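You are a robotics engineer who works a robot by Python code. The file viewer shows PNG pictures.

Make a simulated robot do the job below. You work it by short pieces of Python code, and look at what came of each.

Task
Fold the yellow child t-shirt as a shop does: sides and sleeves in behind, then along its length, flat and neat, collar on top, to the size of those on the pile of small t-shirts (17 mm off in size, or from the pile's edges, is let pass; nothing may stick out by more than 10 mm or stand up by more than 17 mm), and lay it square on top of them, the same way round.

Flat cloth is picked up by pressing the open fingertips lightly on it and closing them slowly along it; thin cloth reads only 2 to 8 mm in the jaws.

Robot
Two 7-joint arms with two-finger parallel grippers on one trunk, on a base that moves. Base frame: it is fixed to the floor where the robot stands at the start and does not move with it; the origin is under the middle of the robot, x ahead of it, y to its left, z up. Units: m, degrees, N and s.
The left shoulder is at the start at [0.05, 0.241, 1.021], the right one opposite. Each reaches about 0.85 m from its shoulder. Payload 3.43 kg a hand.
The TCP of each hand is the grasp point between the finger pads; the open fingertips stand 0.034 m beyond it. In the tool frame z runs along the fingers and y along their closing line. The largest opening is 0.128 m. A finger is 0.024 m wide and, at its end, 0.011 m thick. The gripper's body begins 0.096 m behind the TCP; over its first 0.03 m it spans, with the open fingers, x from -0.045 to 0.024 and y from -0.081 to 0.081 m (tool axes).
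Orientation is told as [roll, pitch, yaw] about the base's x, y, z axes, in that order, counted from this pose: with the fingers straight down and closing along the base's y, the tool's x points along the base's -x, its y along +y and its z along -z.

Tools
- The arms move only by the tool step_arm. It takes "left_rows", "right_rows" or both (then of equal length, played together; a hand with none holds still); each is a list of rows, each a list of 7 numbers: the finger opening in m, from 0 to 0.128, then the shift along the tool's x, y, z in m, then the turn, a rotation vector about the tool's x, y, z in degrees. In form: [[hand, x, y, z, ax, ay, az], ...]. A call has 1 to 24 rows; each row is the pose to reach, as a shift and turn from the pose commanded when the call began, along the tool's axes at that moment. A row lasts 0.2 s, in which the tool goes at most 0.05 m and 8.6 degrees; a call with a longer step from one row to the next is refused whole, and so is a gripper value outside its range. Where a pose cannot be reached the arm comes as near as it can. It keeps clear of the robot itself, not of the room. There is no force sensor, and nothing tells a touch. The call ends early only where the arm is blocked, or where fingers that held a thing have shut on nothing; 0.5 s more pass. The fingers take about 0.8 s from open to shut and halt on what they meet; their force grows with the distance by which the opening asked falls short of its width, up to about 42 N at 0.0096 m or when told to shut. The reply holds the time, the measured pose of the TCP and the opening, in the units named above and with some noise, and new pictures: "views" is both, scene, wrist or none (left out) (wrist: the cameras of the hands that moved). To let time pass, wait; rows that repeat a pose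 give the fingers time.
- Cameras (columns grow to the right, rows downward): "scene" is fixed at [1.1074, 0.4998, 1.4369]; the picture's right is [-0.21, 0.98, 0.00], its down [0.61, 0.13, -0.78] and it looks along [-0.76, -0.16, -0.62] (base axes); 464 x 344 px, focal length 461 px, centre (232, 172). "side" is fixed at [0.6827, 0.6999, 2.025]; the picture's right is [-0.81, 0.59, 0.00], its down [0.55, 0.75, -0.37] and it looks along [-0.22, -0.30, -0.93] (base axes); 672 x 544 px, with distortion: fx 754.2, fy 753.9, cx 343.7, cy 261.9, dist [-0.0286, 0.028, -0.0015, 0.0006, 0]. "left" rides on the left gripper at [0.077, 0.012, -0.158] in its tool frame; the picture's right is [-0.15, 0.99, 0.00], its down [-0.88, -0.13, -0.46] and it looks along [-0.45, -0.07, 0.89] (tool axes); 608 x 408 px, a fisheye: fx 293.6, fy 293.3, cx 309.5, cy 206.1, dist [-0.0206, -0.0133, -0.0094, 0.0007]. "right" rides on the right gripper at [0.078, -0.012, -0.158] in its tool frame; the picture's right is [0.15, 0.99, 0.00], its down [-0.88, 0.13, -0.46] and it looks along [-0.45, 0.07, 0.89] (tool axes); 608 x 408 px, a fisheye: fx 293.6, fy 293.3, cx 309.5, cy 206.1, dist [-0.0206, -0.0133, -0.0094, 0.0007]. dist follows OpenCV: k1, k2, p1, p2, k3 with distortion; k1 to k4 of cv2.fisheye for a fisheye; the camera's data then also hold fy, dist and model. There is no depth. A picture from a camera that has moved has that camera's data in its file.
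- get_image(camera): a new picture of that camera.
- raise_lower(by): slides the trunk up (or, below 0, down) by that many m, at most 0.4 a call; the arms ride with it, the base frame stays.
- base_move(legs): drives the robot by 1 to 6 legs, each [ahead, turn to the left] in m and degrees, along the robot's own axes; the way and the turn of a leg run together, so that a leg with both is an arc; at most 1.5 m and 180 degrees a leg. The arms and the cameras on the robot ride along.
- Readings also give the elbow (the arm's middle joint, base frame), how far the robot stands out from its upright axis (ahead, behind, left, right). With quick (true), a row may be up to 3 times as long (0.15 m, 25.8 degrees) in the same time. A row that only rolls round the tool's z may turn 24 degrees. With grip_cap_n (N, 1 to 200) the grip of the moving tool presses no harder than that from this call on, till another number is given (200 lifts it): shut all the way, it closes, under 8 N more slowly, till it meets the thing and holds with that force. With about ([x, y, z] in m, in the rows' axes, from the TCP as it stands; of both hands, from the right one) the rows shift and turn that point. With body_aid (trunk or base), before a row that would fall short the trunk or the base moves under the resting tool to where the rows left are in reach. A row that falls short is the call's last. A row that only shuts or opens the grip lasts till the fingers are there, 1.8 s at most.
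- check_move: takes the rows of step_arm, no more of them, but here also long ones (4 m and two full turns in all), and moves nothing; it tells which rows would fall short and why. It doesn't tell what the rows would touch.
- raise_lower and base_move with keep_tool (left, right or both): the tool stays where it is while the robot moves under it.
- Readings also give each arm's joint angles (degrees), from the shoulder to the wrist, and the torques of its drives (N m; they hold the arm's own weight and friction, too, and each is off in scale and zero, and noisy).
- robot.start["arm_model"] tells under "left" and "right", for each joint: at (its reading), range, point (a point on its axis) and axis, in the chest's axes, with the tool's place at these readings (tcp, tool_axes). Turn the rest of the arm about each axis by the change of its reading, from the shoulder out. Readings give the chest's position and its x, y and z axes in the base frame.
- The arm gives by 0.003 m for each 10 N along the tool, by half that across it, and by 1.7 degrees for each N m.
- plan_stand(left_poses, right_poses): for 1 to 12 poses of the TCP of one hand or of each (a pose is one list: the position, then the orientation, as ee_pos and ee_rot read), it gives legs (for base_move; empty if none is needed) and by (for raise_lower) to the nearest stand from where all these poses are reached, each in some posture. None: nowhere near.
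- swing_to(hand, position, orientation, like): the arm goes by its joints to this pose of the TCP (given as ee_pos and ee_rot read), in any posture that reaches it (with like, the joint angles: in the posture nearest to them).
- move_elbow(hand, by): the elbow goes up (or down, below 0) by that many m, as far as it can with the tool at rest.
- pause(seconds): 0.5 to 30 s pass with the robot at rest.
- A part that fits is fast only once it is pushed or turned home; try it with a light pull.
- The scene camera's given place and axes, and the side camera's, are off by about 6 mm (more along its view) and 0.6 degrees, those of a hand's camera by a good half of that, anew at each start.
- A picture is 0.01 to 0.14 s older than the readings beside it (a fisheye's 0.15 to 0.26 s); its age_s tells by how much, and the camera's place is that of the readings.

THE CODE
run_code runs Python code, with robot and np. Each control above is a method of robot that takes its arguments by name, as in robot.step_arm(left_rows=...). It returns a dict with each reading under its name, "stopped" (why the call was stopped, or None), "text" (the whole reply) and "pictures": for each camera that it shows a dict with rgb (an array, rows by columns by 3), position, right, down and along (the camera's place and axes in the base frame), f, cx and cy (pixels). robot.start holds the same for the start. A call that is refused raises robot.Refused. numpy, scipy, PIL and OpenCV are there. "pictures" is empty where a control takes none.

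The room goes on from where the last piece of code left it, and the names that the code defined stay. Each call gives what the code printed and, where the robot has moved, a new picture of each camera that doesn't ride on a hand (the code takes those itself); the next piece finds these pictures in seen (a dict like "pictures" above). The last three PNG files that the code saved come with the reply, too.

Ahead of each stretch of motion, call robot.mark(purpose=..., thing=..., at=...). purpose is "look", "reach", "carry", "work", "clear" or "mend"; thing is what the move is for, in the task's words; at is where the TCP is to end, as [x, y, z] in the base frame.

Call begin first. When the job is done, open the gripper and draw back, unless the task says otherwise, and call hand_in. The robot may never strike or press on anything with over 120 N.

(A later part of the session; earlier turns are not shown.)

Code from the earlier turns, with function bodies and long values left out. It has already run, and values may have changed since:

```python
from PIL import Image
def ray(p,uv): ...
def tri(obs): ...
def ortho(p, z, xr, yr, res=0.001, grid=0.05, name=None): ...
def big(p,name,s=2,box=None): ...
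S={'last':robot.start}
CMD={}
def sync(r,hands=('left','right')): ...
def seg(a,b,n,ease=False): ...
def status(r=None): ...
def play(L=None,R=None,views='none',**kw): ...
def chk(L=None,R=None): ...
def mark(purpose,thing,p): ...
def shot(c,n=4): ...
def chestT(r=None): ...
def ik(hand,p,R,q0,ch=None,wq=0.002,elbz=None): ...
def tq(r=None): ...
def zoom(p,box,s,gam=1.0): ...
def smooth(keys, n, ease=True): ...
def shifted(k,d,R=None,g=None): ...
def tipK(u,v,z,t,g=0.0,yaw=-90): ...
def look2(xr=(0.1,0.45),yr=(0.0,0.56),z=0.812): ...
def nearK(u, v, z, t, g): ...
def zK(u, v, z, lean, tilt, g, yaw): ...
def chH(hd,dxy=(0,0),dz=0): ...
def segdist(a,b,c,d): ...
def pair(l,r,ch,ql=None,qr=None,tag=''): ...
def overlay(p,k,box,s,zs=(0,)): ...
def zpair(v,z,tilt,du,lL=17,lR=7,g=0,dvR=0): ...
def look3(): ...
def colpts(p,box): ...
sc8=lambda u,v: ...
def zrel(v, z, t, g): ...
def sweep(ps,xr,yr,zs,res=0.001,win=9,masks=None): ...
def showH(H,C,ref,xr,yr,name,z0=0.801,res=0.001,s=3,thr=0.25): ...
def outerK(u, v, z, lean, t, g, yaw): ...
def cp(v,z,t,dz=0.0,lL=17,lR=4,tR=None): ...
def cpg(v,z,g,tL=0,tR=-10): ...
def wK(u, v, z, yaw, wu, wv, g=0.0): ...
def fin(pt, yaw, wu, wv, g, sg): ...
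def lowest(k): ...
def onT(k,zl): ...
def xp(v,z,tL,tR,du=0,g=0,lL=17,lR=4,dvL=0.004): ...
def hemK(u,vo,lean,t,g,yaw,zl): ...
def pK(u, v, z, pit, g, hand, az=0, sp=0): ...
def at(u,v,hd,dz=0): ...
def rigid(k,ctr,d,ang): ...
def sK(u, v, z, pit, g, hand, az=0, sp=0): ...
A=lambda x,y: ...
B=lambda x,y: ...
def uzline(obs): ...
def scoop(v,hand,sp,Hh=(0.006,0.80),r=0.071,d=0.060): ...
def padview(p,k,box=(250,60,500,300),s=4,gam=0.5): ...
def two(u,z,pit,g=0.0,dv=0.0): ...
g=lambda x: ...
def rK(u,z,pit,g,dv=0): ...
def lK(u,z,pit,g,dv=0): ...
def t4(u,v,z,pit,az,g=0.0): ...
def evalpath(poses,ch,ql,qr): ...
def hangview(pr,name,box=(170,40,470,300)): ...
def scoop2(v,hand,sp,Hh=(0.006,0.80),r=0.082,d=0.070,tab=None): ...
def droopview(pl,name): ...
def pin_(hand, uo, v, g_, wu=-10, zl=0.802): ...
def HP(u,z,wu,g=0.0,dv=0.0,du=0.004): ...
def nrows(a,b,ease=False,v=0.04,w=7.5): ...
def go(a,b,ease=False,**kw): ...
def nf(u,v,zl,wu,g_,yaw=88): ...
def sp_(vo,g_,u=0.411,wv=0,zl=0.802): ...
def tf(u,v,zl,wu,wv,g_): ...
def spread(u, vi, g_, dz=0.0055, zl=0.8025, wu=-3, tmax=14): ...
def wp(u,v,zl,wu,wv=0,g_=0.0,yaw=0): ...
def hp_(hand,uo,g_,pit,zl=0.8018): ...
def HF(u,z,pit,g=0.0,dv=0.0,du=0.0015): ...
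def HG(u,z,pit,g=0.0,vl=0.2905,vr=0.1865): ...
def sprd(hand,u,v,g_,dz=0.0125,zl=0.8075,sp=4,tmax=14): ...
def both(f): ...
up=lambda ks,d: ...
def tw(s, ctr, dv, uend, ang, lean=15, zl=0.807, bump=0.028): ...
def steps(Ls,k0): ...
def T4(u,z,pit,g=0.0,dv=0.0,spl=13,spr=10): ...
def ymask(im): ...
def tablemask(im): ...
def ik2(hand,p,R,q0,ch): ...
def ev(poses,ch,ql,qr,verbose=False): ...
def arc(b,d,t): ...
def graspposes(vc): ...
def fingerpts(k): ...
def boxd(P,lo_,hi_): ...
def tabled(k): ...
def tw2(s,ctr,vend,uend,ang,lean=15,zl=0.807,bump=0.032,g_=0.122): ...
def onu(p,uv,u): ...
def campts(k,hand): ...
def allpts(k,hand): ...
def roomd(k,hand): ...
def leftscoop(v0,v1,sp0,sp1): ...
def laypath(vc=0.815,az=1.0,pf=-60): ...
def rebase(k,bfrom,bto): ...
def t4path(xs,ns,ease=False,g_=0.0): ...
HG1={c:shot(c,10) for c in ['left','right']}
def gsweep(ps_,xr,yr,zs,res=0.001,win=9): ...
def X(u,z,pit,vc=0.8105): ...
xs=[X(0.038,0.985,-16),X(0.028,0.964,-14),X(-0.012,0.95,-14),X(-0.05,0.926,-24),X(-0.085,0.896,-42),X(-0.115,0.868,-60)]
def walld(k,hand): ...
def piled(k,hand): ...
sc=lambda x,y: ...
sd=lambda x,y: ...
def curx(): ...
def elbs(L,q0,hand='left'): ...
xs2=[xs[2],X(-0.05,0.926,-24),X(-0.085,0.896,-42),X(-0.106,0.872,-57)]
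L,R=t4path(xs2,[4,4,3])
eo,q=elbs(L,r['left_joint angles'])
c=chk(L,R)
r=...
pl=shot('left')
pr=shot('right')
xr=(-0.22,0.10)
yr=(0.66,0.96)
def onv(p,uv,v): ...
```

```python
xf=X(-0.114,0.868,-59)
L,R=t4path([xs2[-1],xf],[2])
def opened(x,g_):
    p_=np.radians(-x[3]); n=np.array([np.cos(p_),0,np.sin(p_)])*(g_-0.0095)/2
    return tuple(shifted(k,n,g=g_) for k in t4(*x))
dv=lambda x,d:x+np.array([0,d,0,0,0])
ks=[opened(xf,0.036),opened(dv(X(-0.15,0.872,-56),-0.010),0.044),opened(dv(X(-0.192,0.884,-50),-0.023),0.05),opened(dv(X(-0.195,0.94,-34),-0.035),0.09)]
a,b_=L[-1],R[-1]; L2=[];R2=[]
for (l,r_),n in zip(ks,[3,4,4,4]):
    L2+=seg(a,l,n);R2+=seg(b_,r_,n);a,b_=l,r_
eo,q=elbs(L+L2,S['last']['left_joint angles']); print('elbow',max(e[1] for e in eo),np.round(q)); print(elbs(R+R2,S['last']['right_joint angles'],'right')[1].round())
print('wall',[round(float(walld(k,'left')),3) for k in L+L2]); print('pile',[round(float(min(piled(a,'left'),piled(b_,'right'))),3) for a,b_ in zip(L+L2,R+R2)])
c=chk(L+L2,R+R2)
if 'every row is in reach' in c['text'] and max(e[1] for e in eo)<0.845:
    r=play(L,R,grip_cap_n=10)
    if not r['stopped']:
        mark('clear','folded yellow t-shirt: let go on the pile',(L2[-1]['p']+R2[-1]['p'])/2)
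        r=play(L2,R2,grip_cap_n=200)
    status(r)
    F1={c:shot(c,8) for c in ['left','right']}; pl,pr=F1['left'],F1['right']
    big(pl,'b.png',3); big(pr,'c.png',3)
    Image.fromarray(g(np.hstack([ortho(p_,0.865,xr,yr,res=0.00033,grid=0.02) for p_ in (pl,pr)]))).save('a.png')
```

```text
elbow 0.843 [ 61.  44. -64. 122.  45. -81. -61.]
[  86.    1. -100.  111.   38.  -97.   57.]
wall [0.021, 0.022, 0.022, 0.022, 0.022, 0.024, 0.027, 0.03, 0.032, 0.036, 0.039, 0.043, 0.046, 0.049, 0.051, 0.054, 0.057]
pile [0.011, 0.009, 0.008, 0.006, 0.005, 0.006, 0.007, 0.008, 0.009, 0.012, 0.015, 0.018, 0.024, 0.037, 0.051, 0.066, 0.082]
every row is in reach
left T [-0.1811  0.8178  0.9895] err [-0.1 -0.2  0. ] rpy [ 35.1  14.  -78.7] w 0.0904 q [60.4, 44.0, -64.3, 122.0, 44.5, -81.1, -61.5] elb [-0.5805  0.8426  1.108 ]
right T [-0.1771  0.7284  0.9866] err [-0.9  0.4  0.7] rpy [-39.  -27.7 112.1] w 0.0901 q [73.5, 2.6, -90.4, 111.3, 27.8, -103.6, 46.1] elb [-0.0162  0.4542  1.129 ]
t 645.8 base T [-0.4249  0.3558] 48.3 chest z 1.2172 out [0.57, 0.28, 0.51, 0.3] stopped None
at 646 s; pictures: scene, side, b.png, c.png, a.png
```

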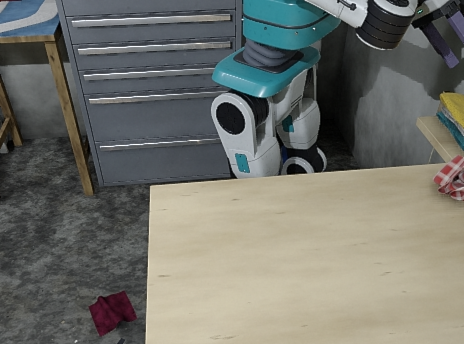

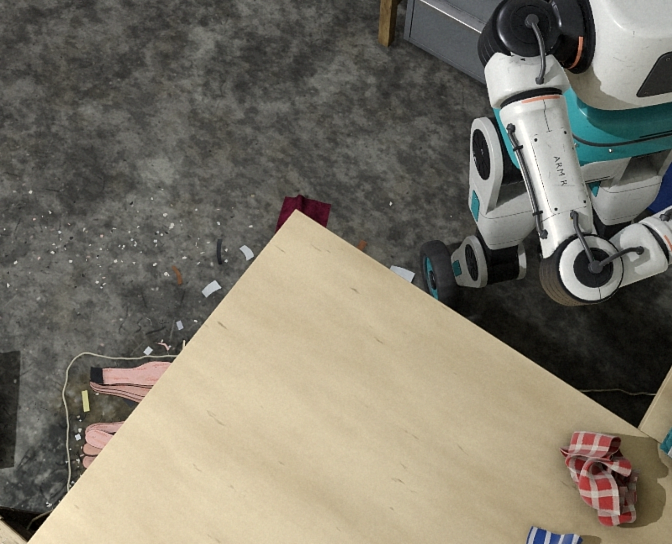

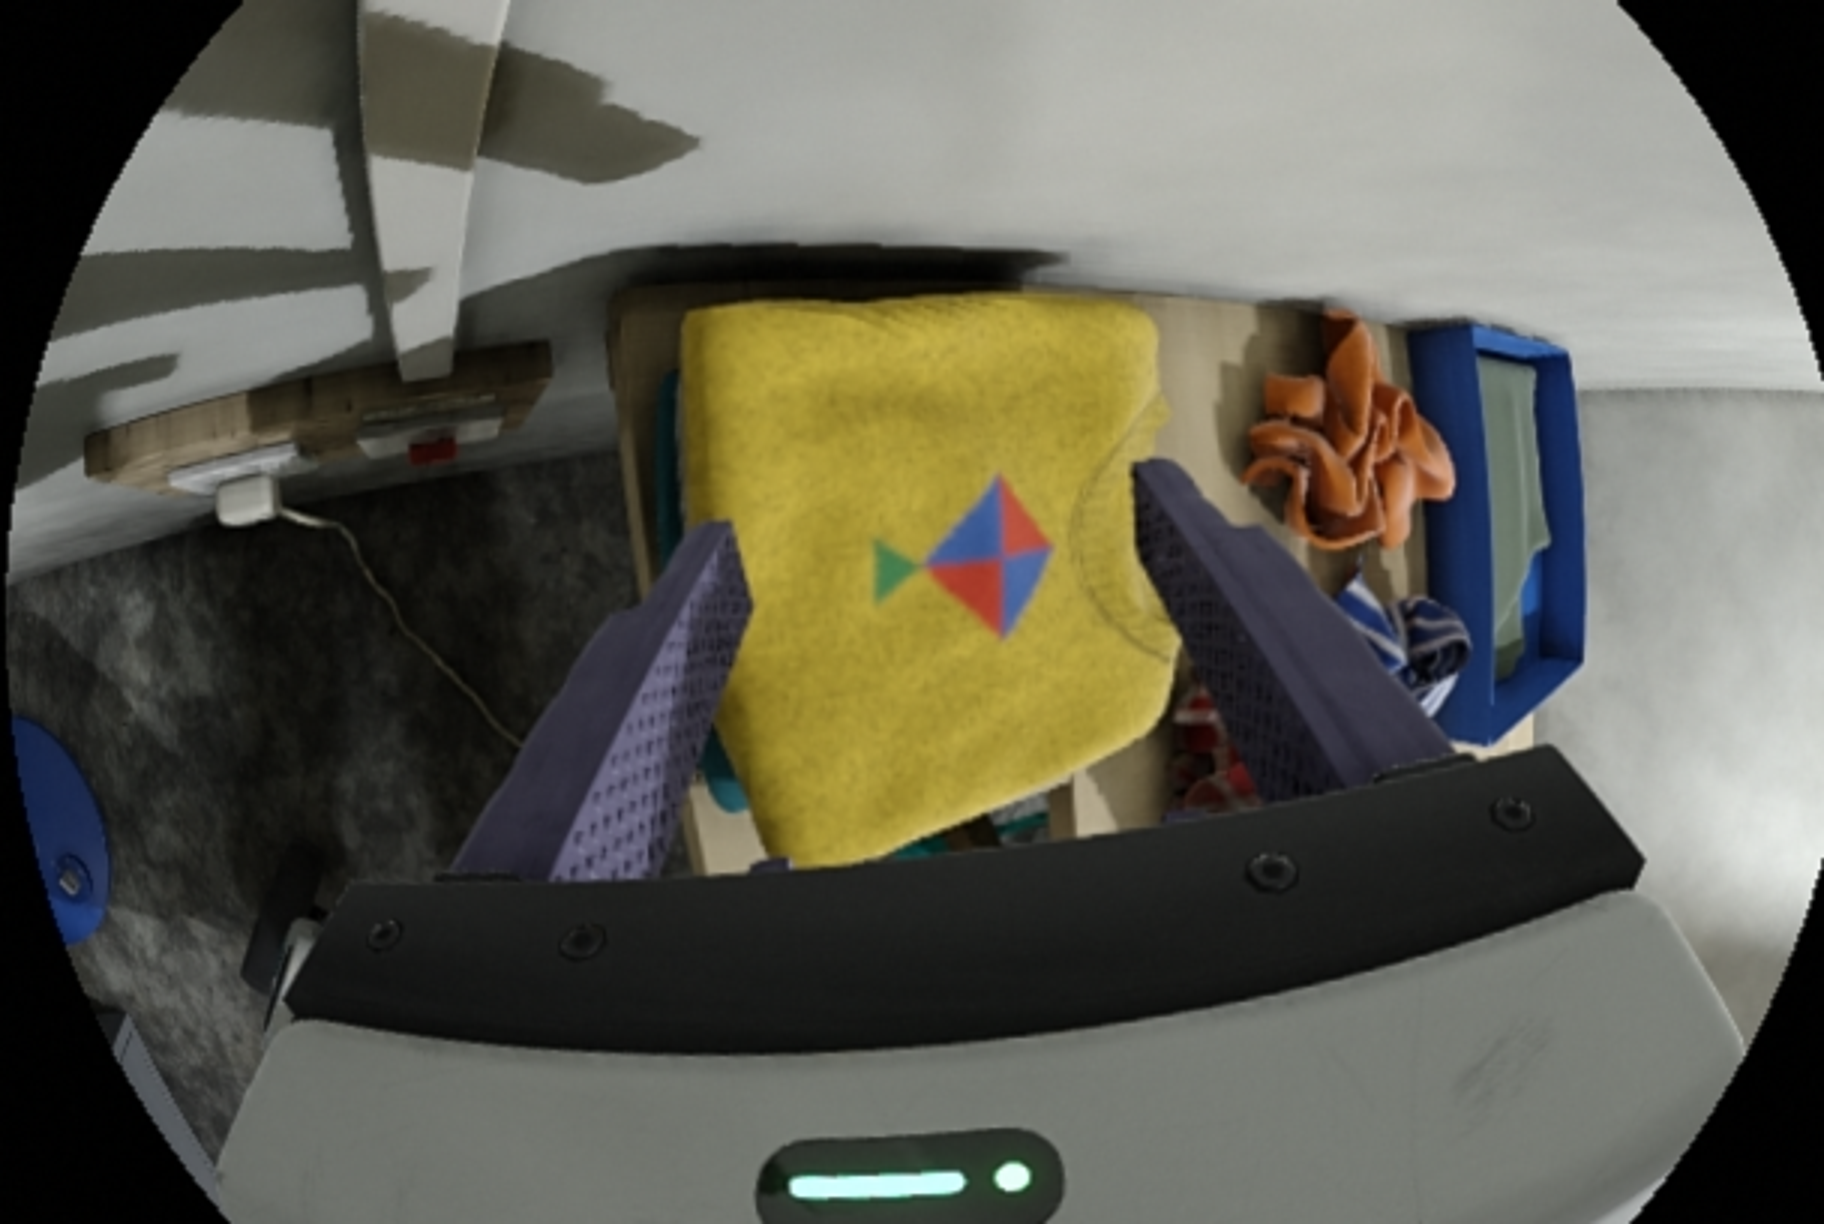

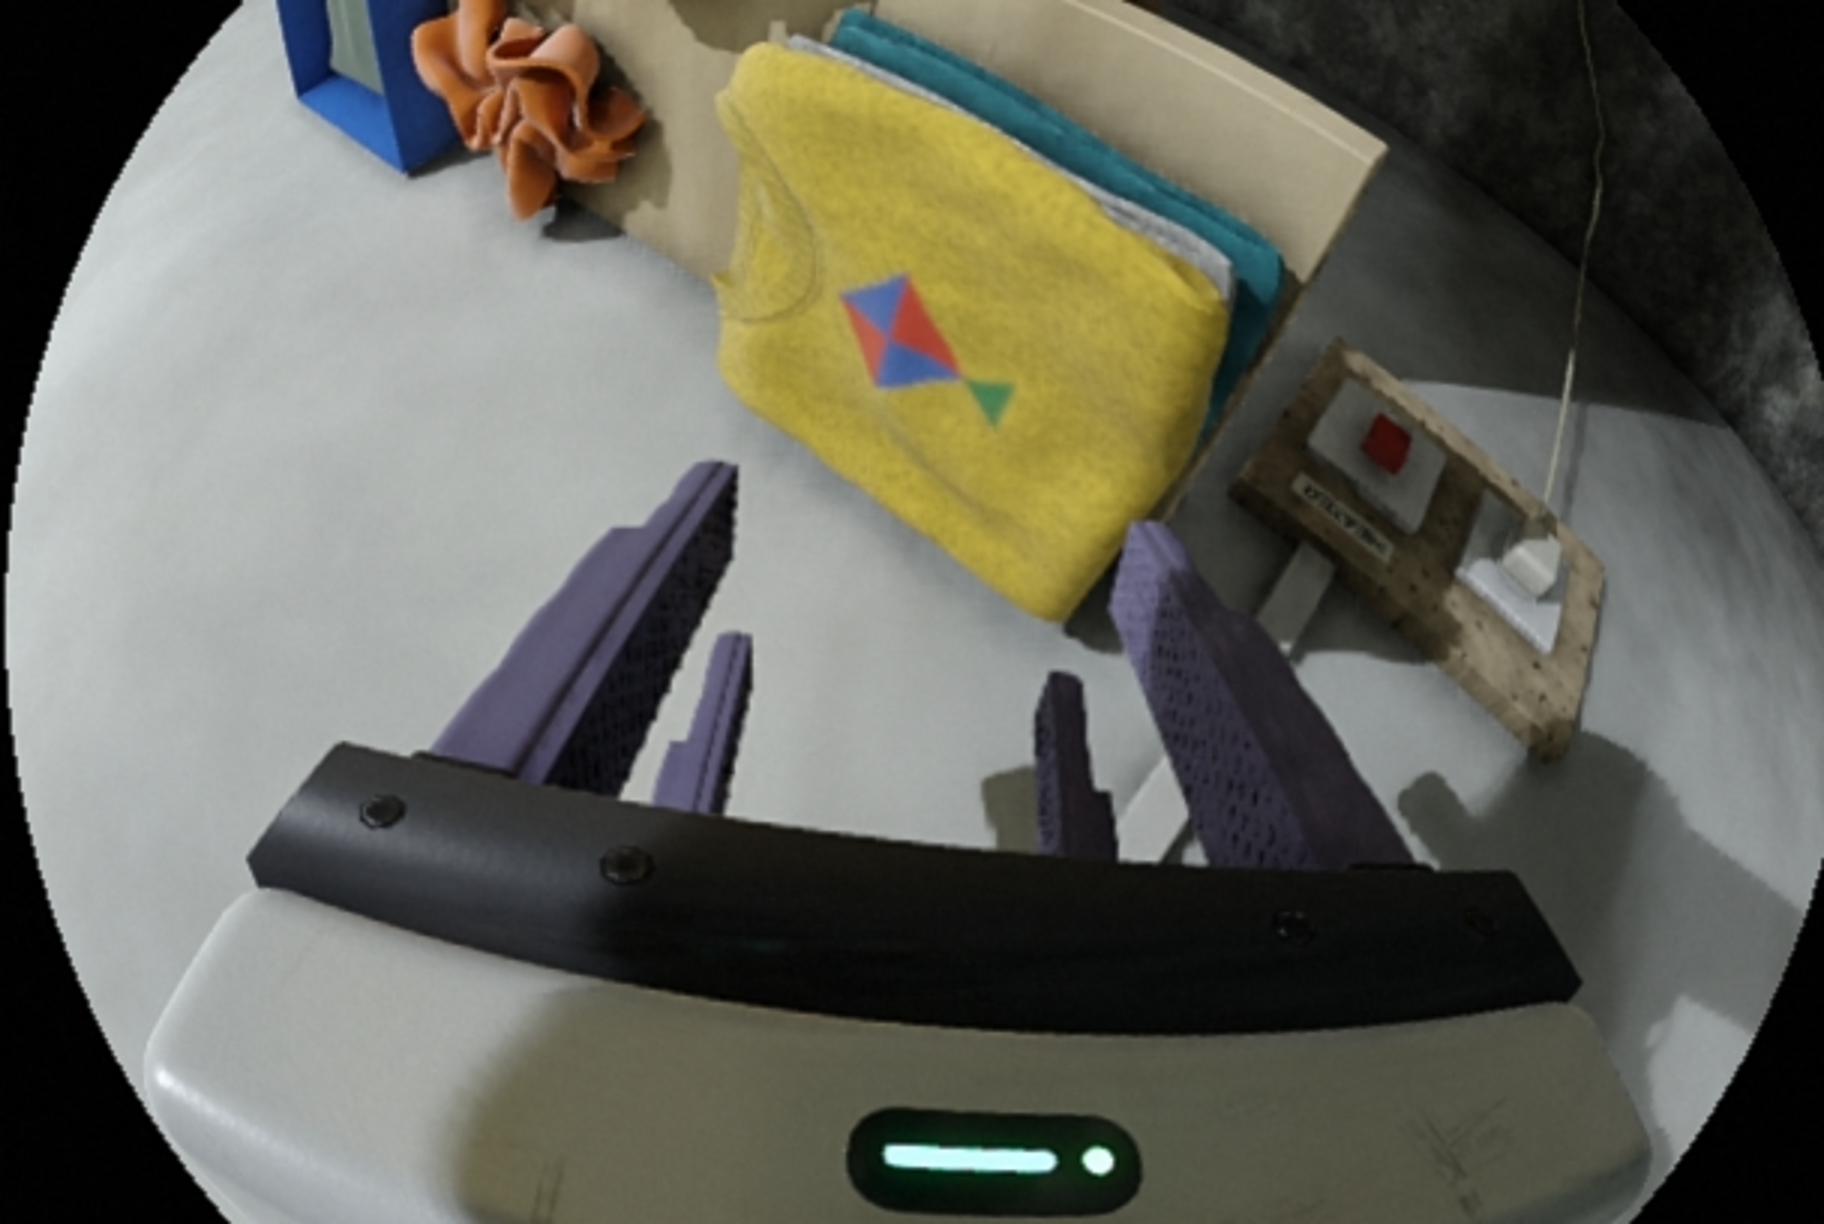

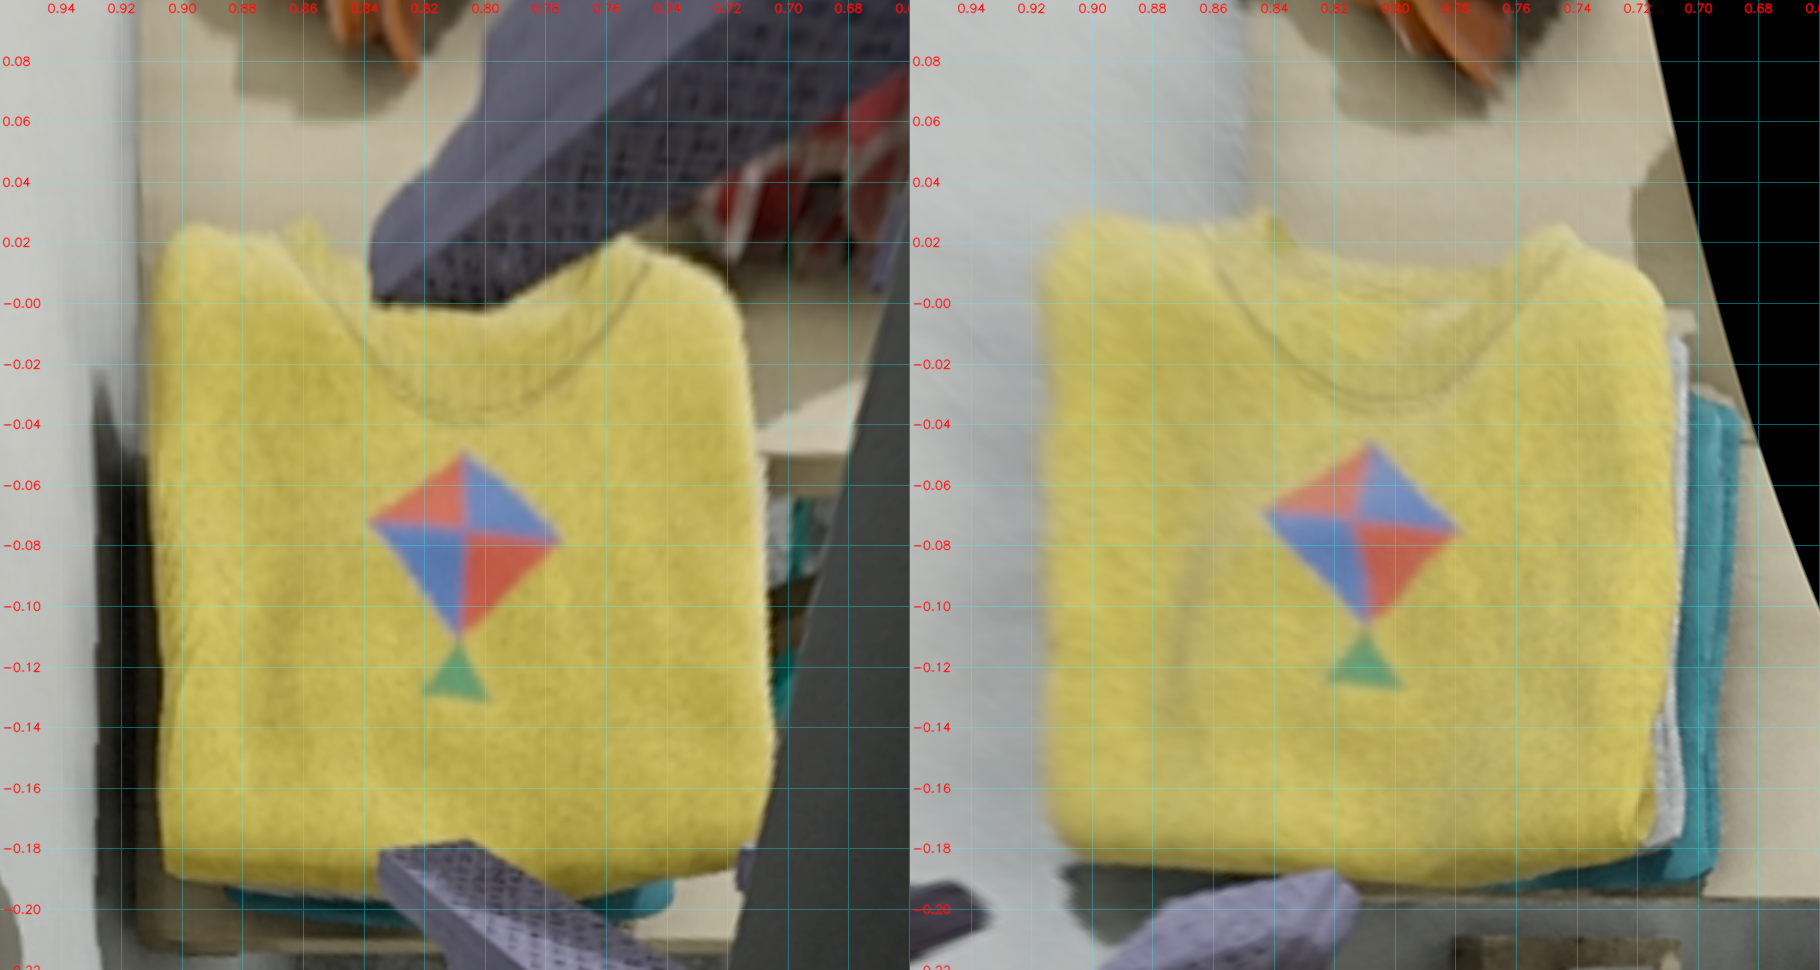

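```python
print(pl['position'],pr['position'])
xr=(-0.21,0.06); yr=(0.68,0.94)
H,C=sweep([pl,pr],xr,yr,np.arange(0.84,0.895,0.001),win=11); showH(H,C,pl,xr,yr,'a.png',z0=0.843,thr=0.25,s=3)
for nm,a,b_ in [('kite top',(1053,547),(843,297)),('kite L',(1000,475),(878,388)),('kite R',(1003,640),(907,272)),('kite c',(1001,558),(893,338)),('kite bottom',(922,567),(962,377)),('tailL',(874,539),(996,426)),('tailR',(876,604),(1014,384)),('L collar tip',(1171,412),(712,279))]:
    X_,e=tri([(pl,np.array(a)/3-0.33),(pr,np.array(b_)/3-0.33)]); print(nm,np.round(X_,4),e)
Image.fromarray(zoom(pr,(230,0,440,130),9,0.8)).save('b.png')
sc_=shot('scene',10); Image.fromarray(zoom(sc_,(404,75,464,175),11,0.7)).save('c.png')
```

```text
[-0.2718  0.8421  1.1397] [-0.2116  0.5779  1.07  ]
kite top [-0.0487  0.8069  0.8654] [array([ 0.4, -0. ]), array([0.5, 0. ])]
kite L [-0.0738  0.8381  0.869 ] [array([ 0.4, -0. ]), array([0.4, 0. ])]
kite R [-0.0784  0.7749  0.8673] [array([ 1.1, -0.1]), array([1.3, 0.1])]
kite c [-0.0777  0.8068  0.8694] [array([ 0.6, -0. ]), array([0.6, 0. ])]
kite bottom [-0.1087  0.8082  0.865 ] [array([ 1.6, -0.2]), array([1.6, 0.3])]
tailL [-0.1269  0.8211  0.8646] [array([ 1.4, -0.2]), array([1.4, 0.3])]
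tailR [-0.1283  0.7979  0.8631] [array([ 1.6, -0.3]), array([1.7, 0.3])]
L collar tip [0.0438 0.8595 0.8525] [array([0.5, 0. ]), array([ 0.5, -0. ])]
at 646 s; pictures: a.png, b.png, c.png
```

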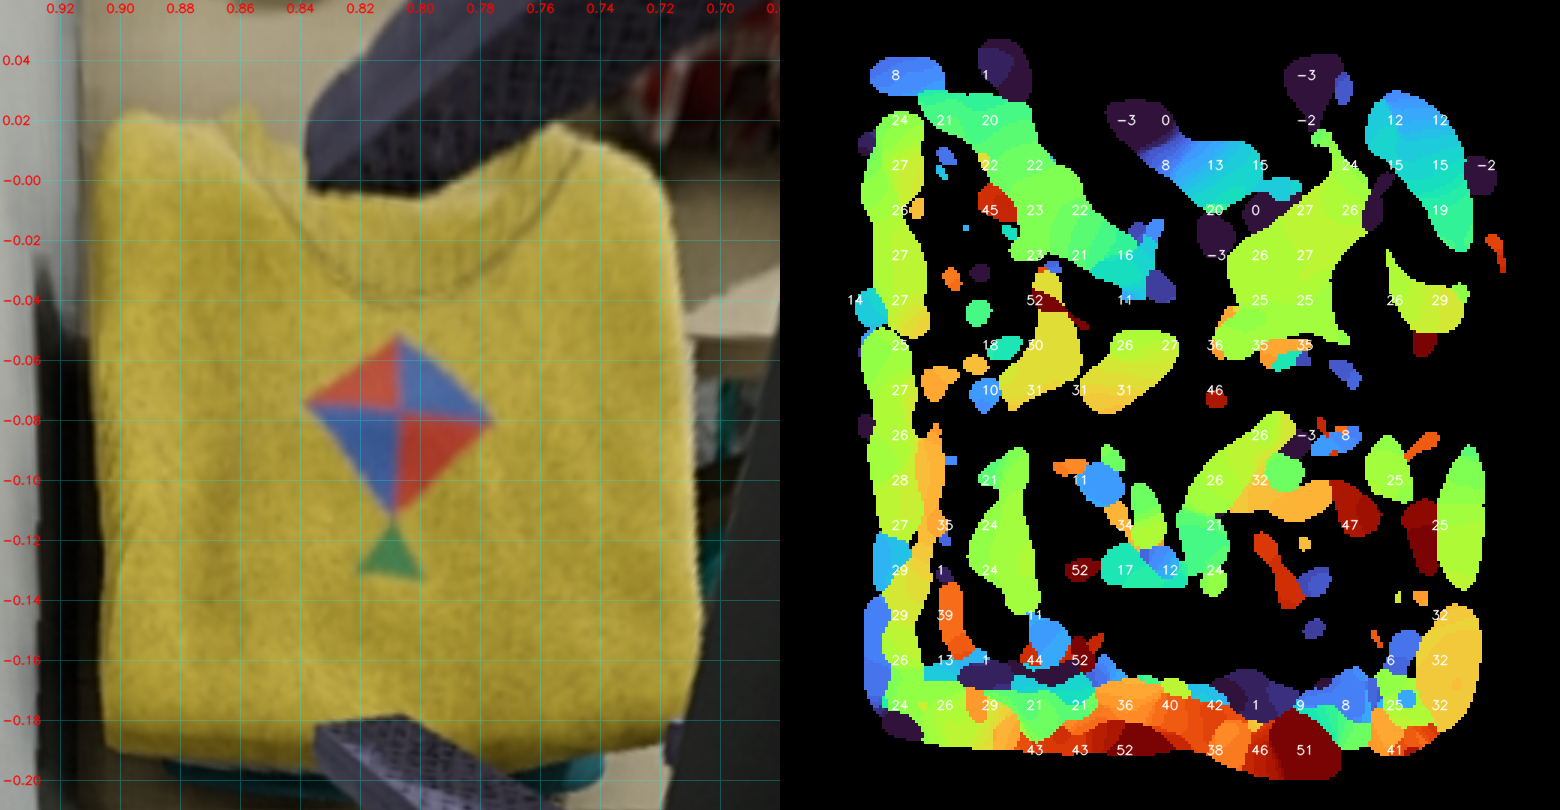

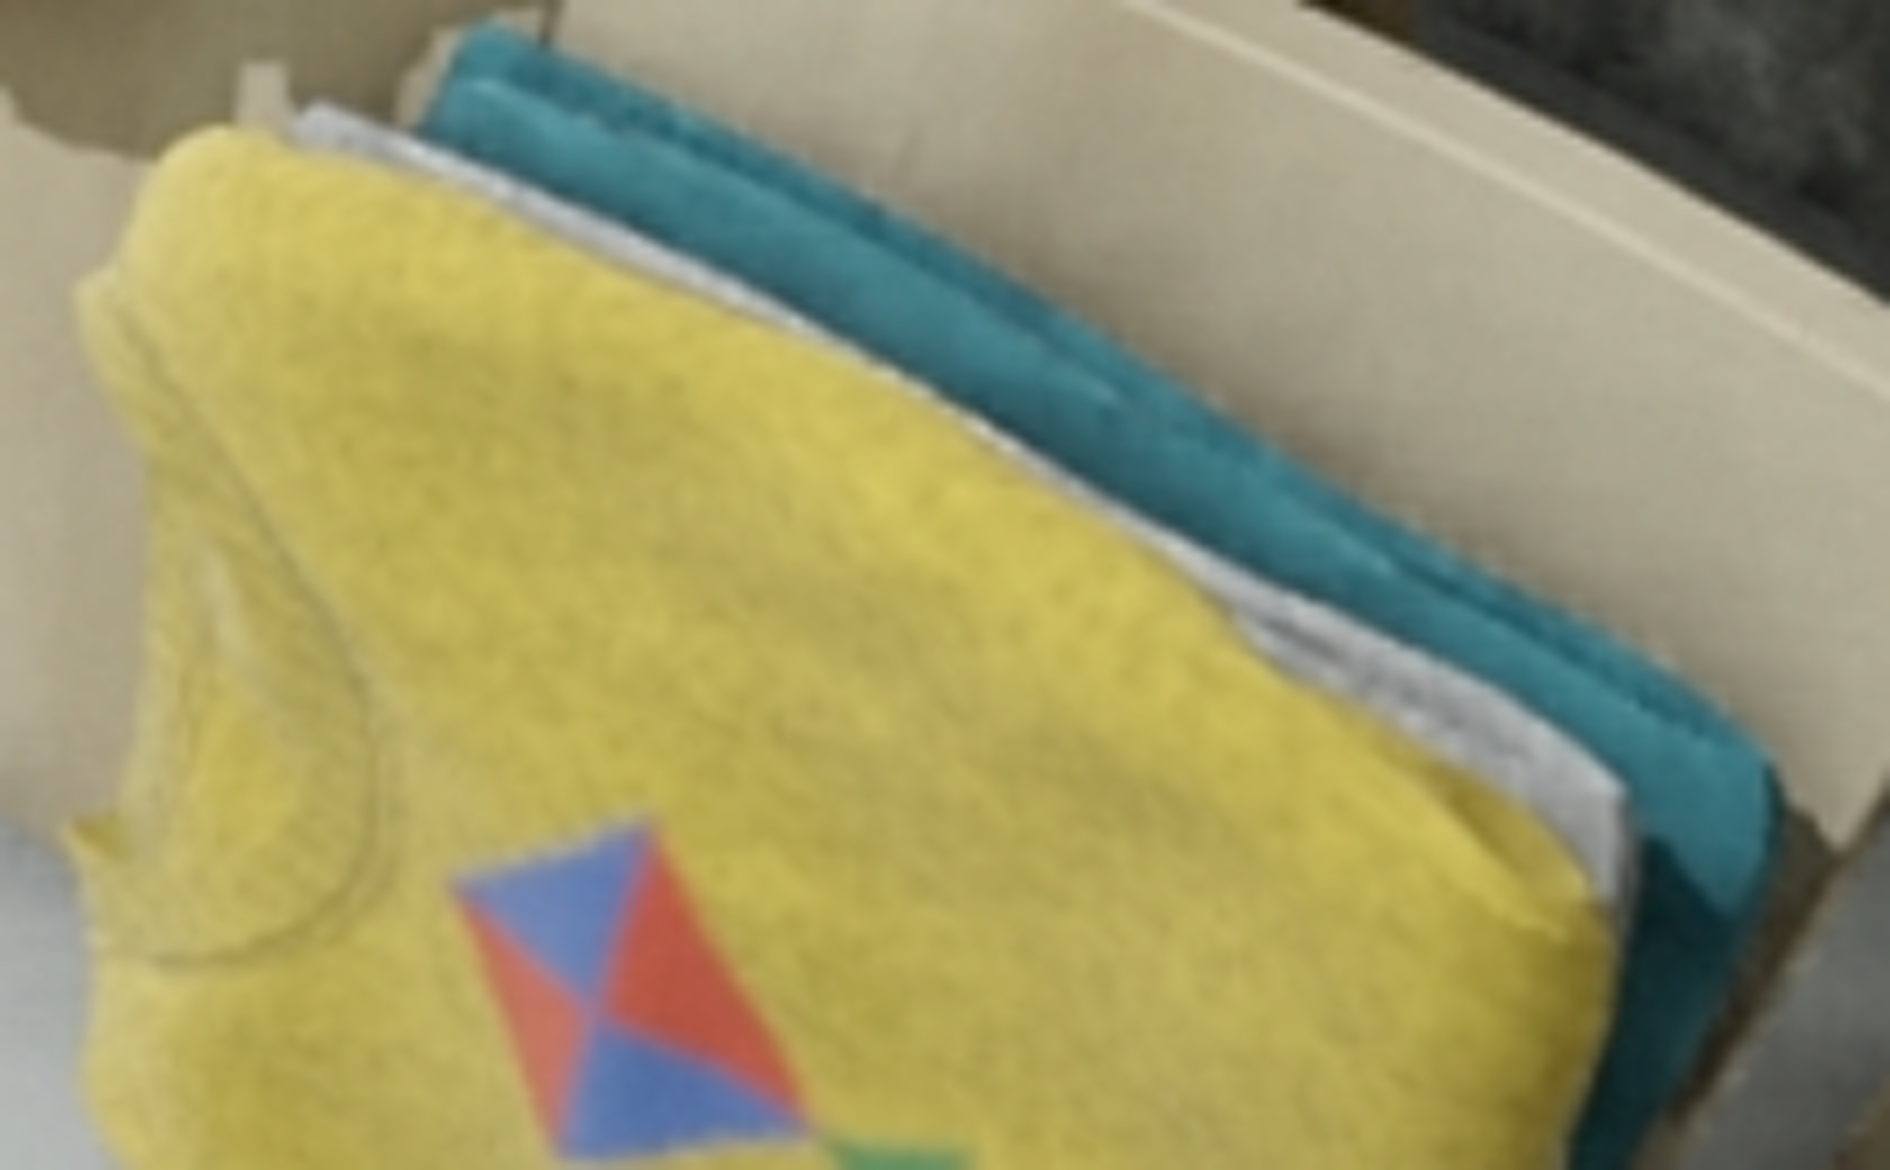

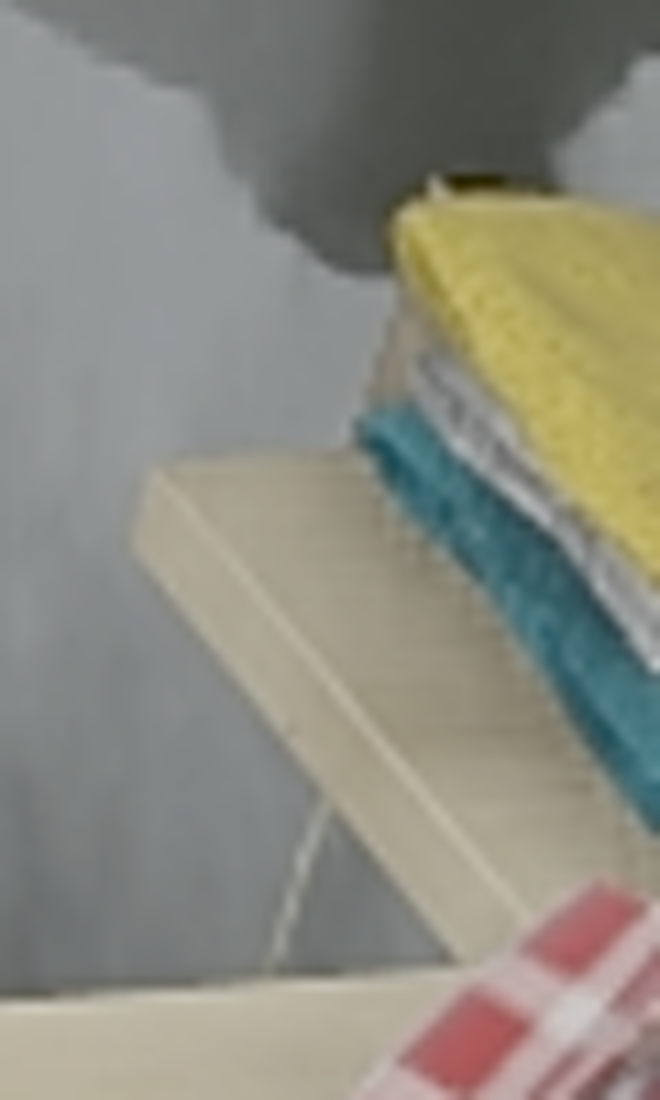

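```python
hl=pK(-0.085,0.858,0.955,2,0.11,'left',0,-20)
hr=pK(-0.09,0.675,0.925,0,0.06,'right',0,12)
n=max(nrows(CMD['left'],hl,True),nrows(CMD['right'],hr,True))
L=seg(CMD['left'],hl,n,True); R=seg(CMD['right'],hr,n,True)
eo,q=elbs(L,S['last']['left_joint angles']); print(n,'elbow',[e[1] for e in eo],np.round(q)); print(elbs(R,S['last']['right_joint angles'],'right')[1].round())
print('wall',[round(float(walld(k,'left')),3) for k in L]); print('low',[round(float(min(lowest(a),lowest(b_))),3) for a,b_ in zip(L,R)])
c=chk(L,R)
if 'every row is in reach' in c['text'] and max(e[1] for e in eo)<0.851:
    mark('reach','folded yellow t-shirt: its right side on the pile',hr['p'])
    r=play(L,R,grip_cap_n=200); status(r)
    F2={c:shot(c,10) for c in ['left','right']}; pl,pr=F2['left'],F2['right']; print(pl['position'],pr['position'])
    big(pl,'b.png',3); big(pr,'c.png',3)
    xr=(-0.22,0.08); yr=(0.66,0.96)
    Image.fromarray(g(np.hstack([ortho(p_,0.86,xr,yr,res=0.00033,grid=0.02) for p_ in (pl,pr)]))).save('a.png')
```

```text
7 elbow [0.844, 0.843, 0.839, 0.83, 0.819, 0.805, 0.792] [ 84.   7. -82.  64.  62. -99. -84.]
[ 72.  24. -74. 104.  69. -92.  33.]
wall [0.055, 0.052, 0.048, 0.044, 0.041, 0.038, 0.036]
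low [0.925, 0.924, 0.924, 0.923, 0.923, 0.923, 0.923]
every row is in reach
left T [-0.0836  0.8463  0.987 ] err [ 0.3 -0.1  0.1] rpy [ -2.1  19.9 -90.5] w 0.1109 q [80.4, 5.7, -75.0, 64.0, 55.2, -102.3, -85.8] elb [-0.3733  0.7872  1.171 ]
right T [-0.09    0.6683  0.9584] err [0.  0.4 0.1] rpy [  0.2 -12.   90. ] w 0.0601 q [67.1, 22.8, -67.9, 103.4, 65.5, -96.1, 30.7] elb [0.0482 0.3638 1.11  ]
t 647.9 base T [-0.4249  0.3558] 48.3 chest z 1.2172 out [0.66, 0.28, 0.32, 0.41] stopped None
[-0.0693  0.864   1.1624] [-0.0745  0.5641  1.0996]
at 648 s; pictures: scene, side, b.png, c.png, a.png
```

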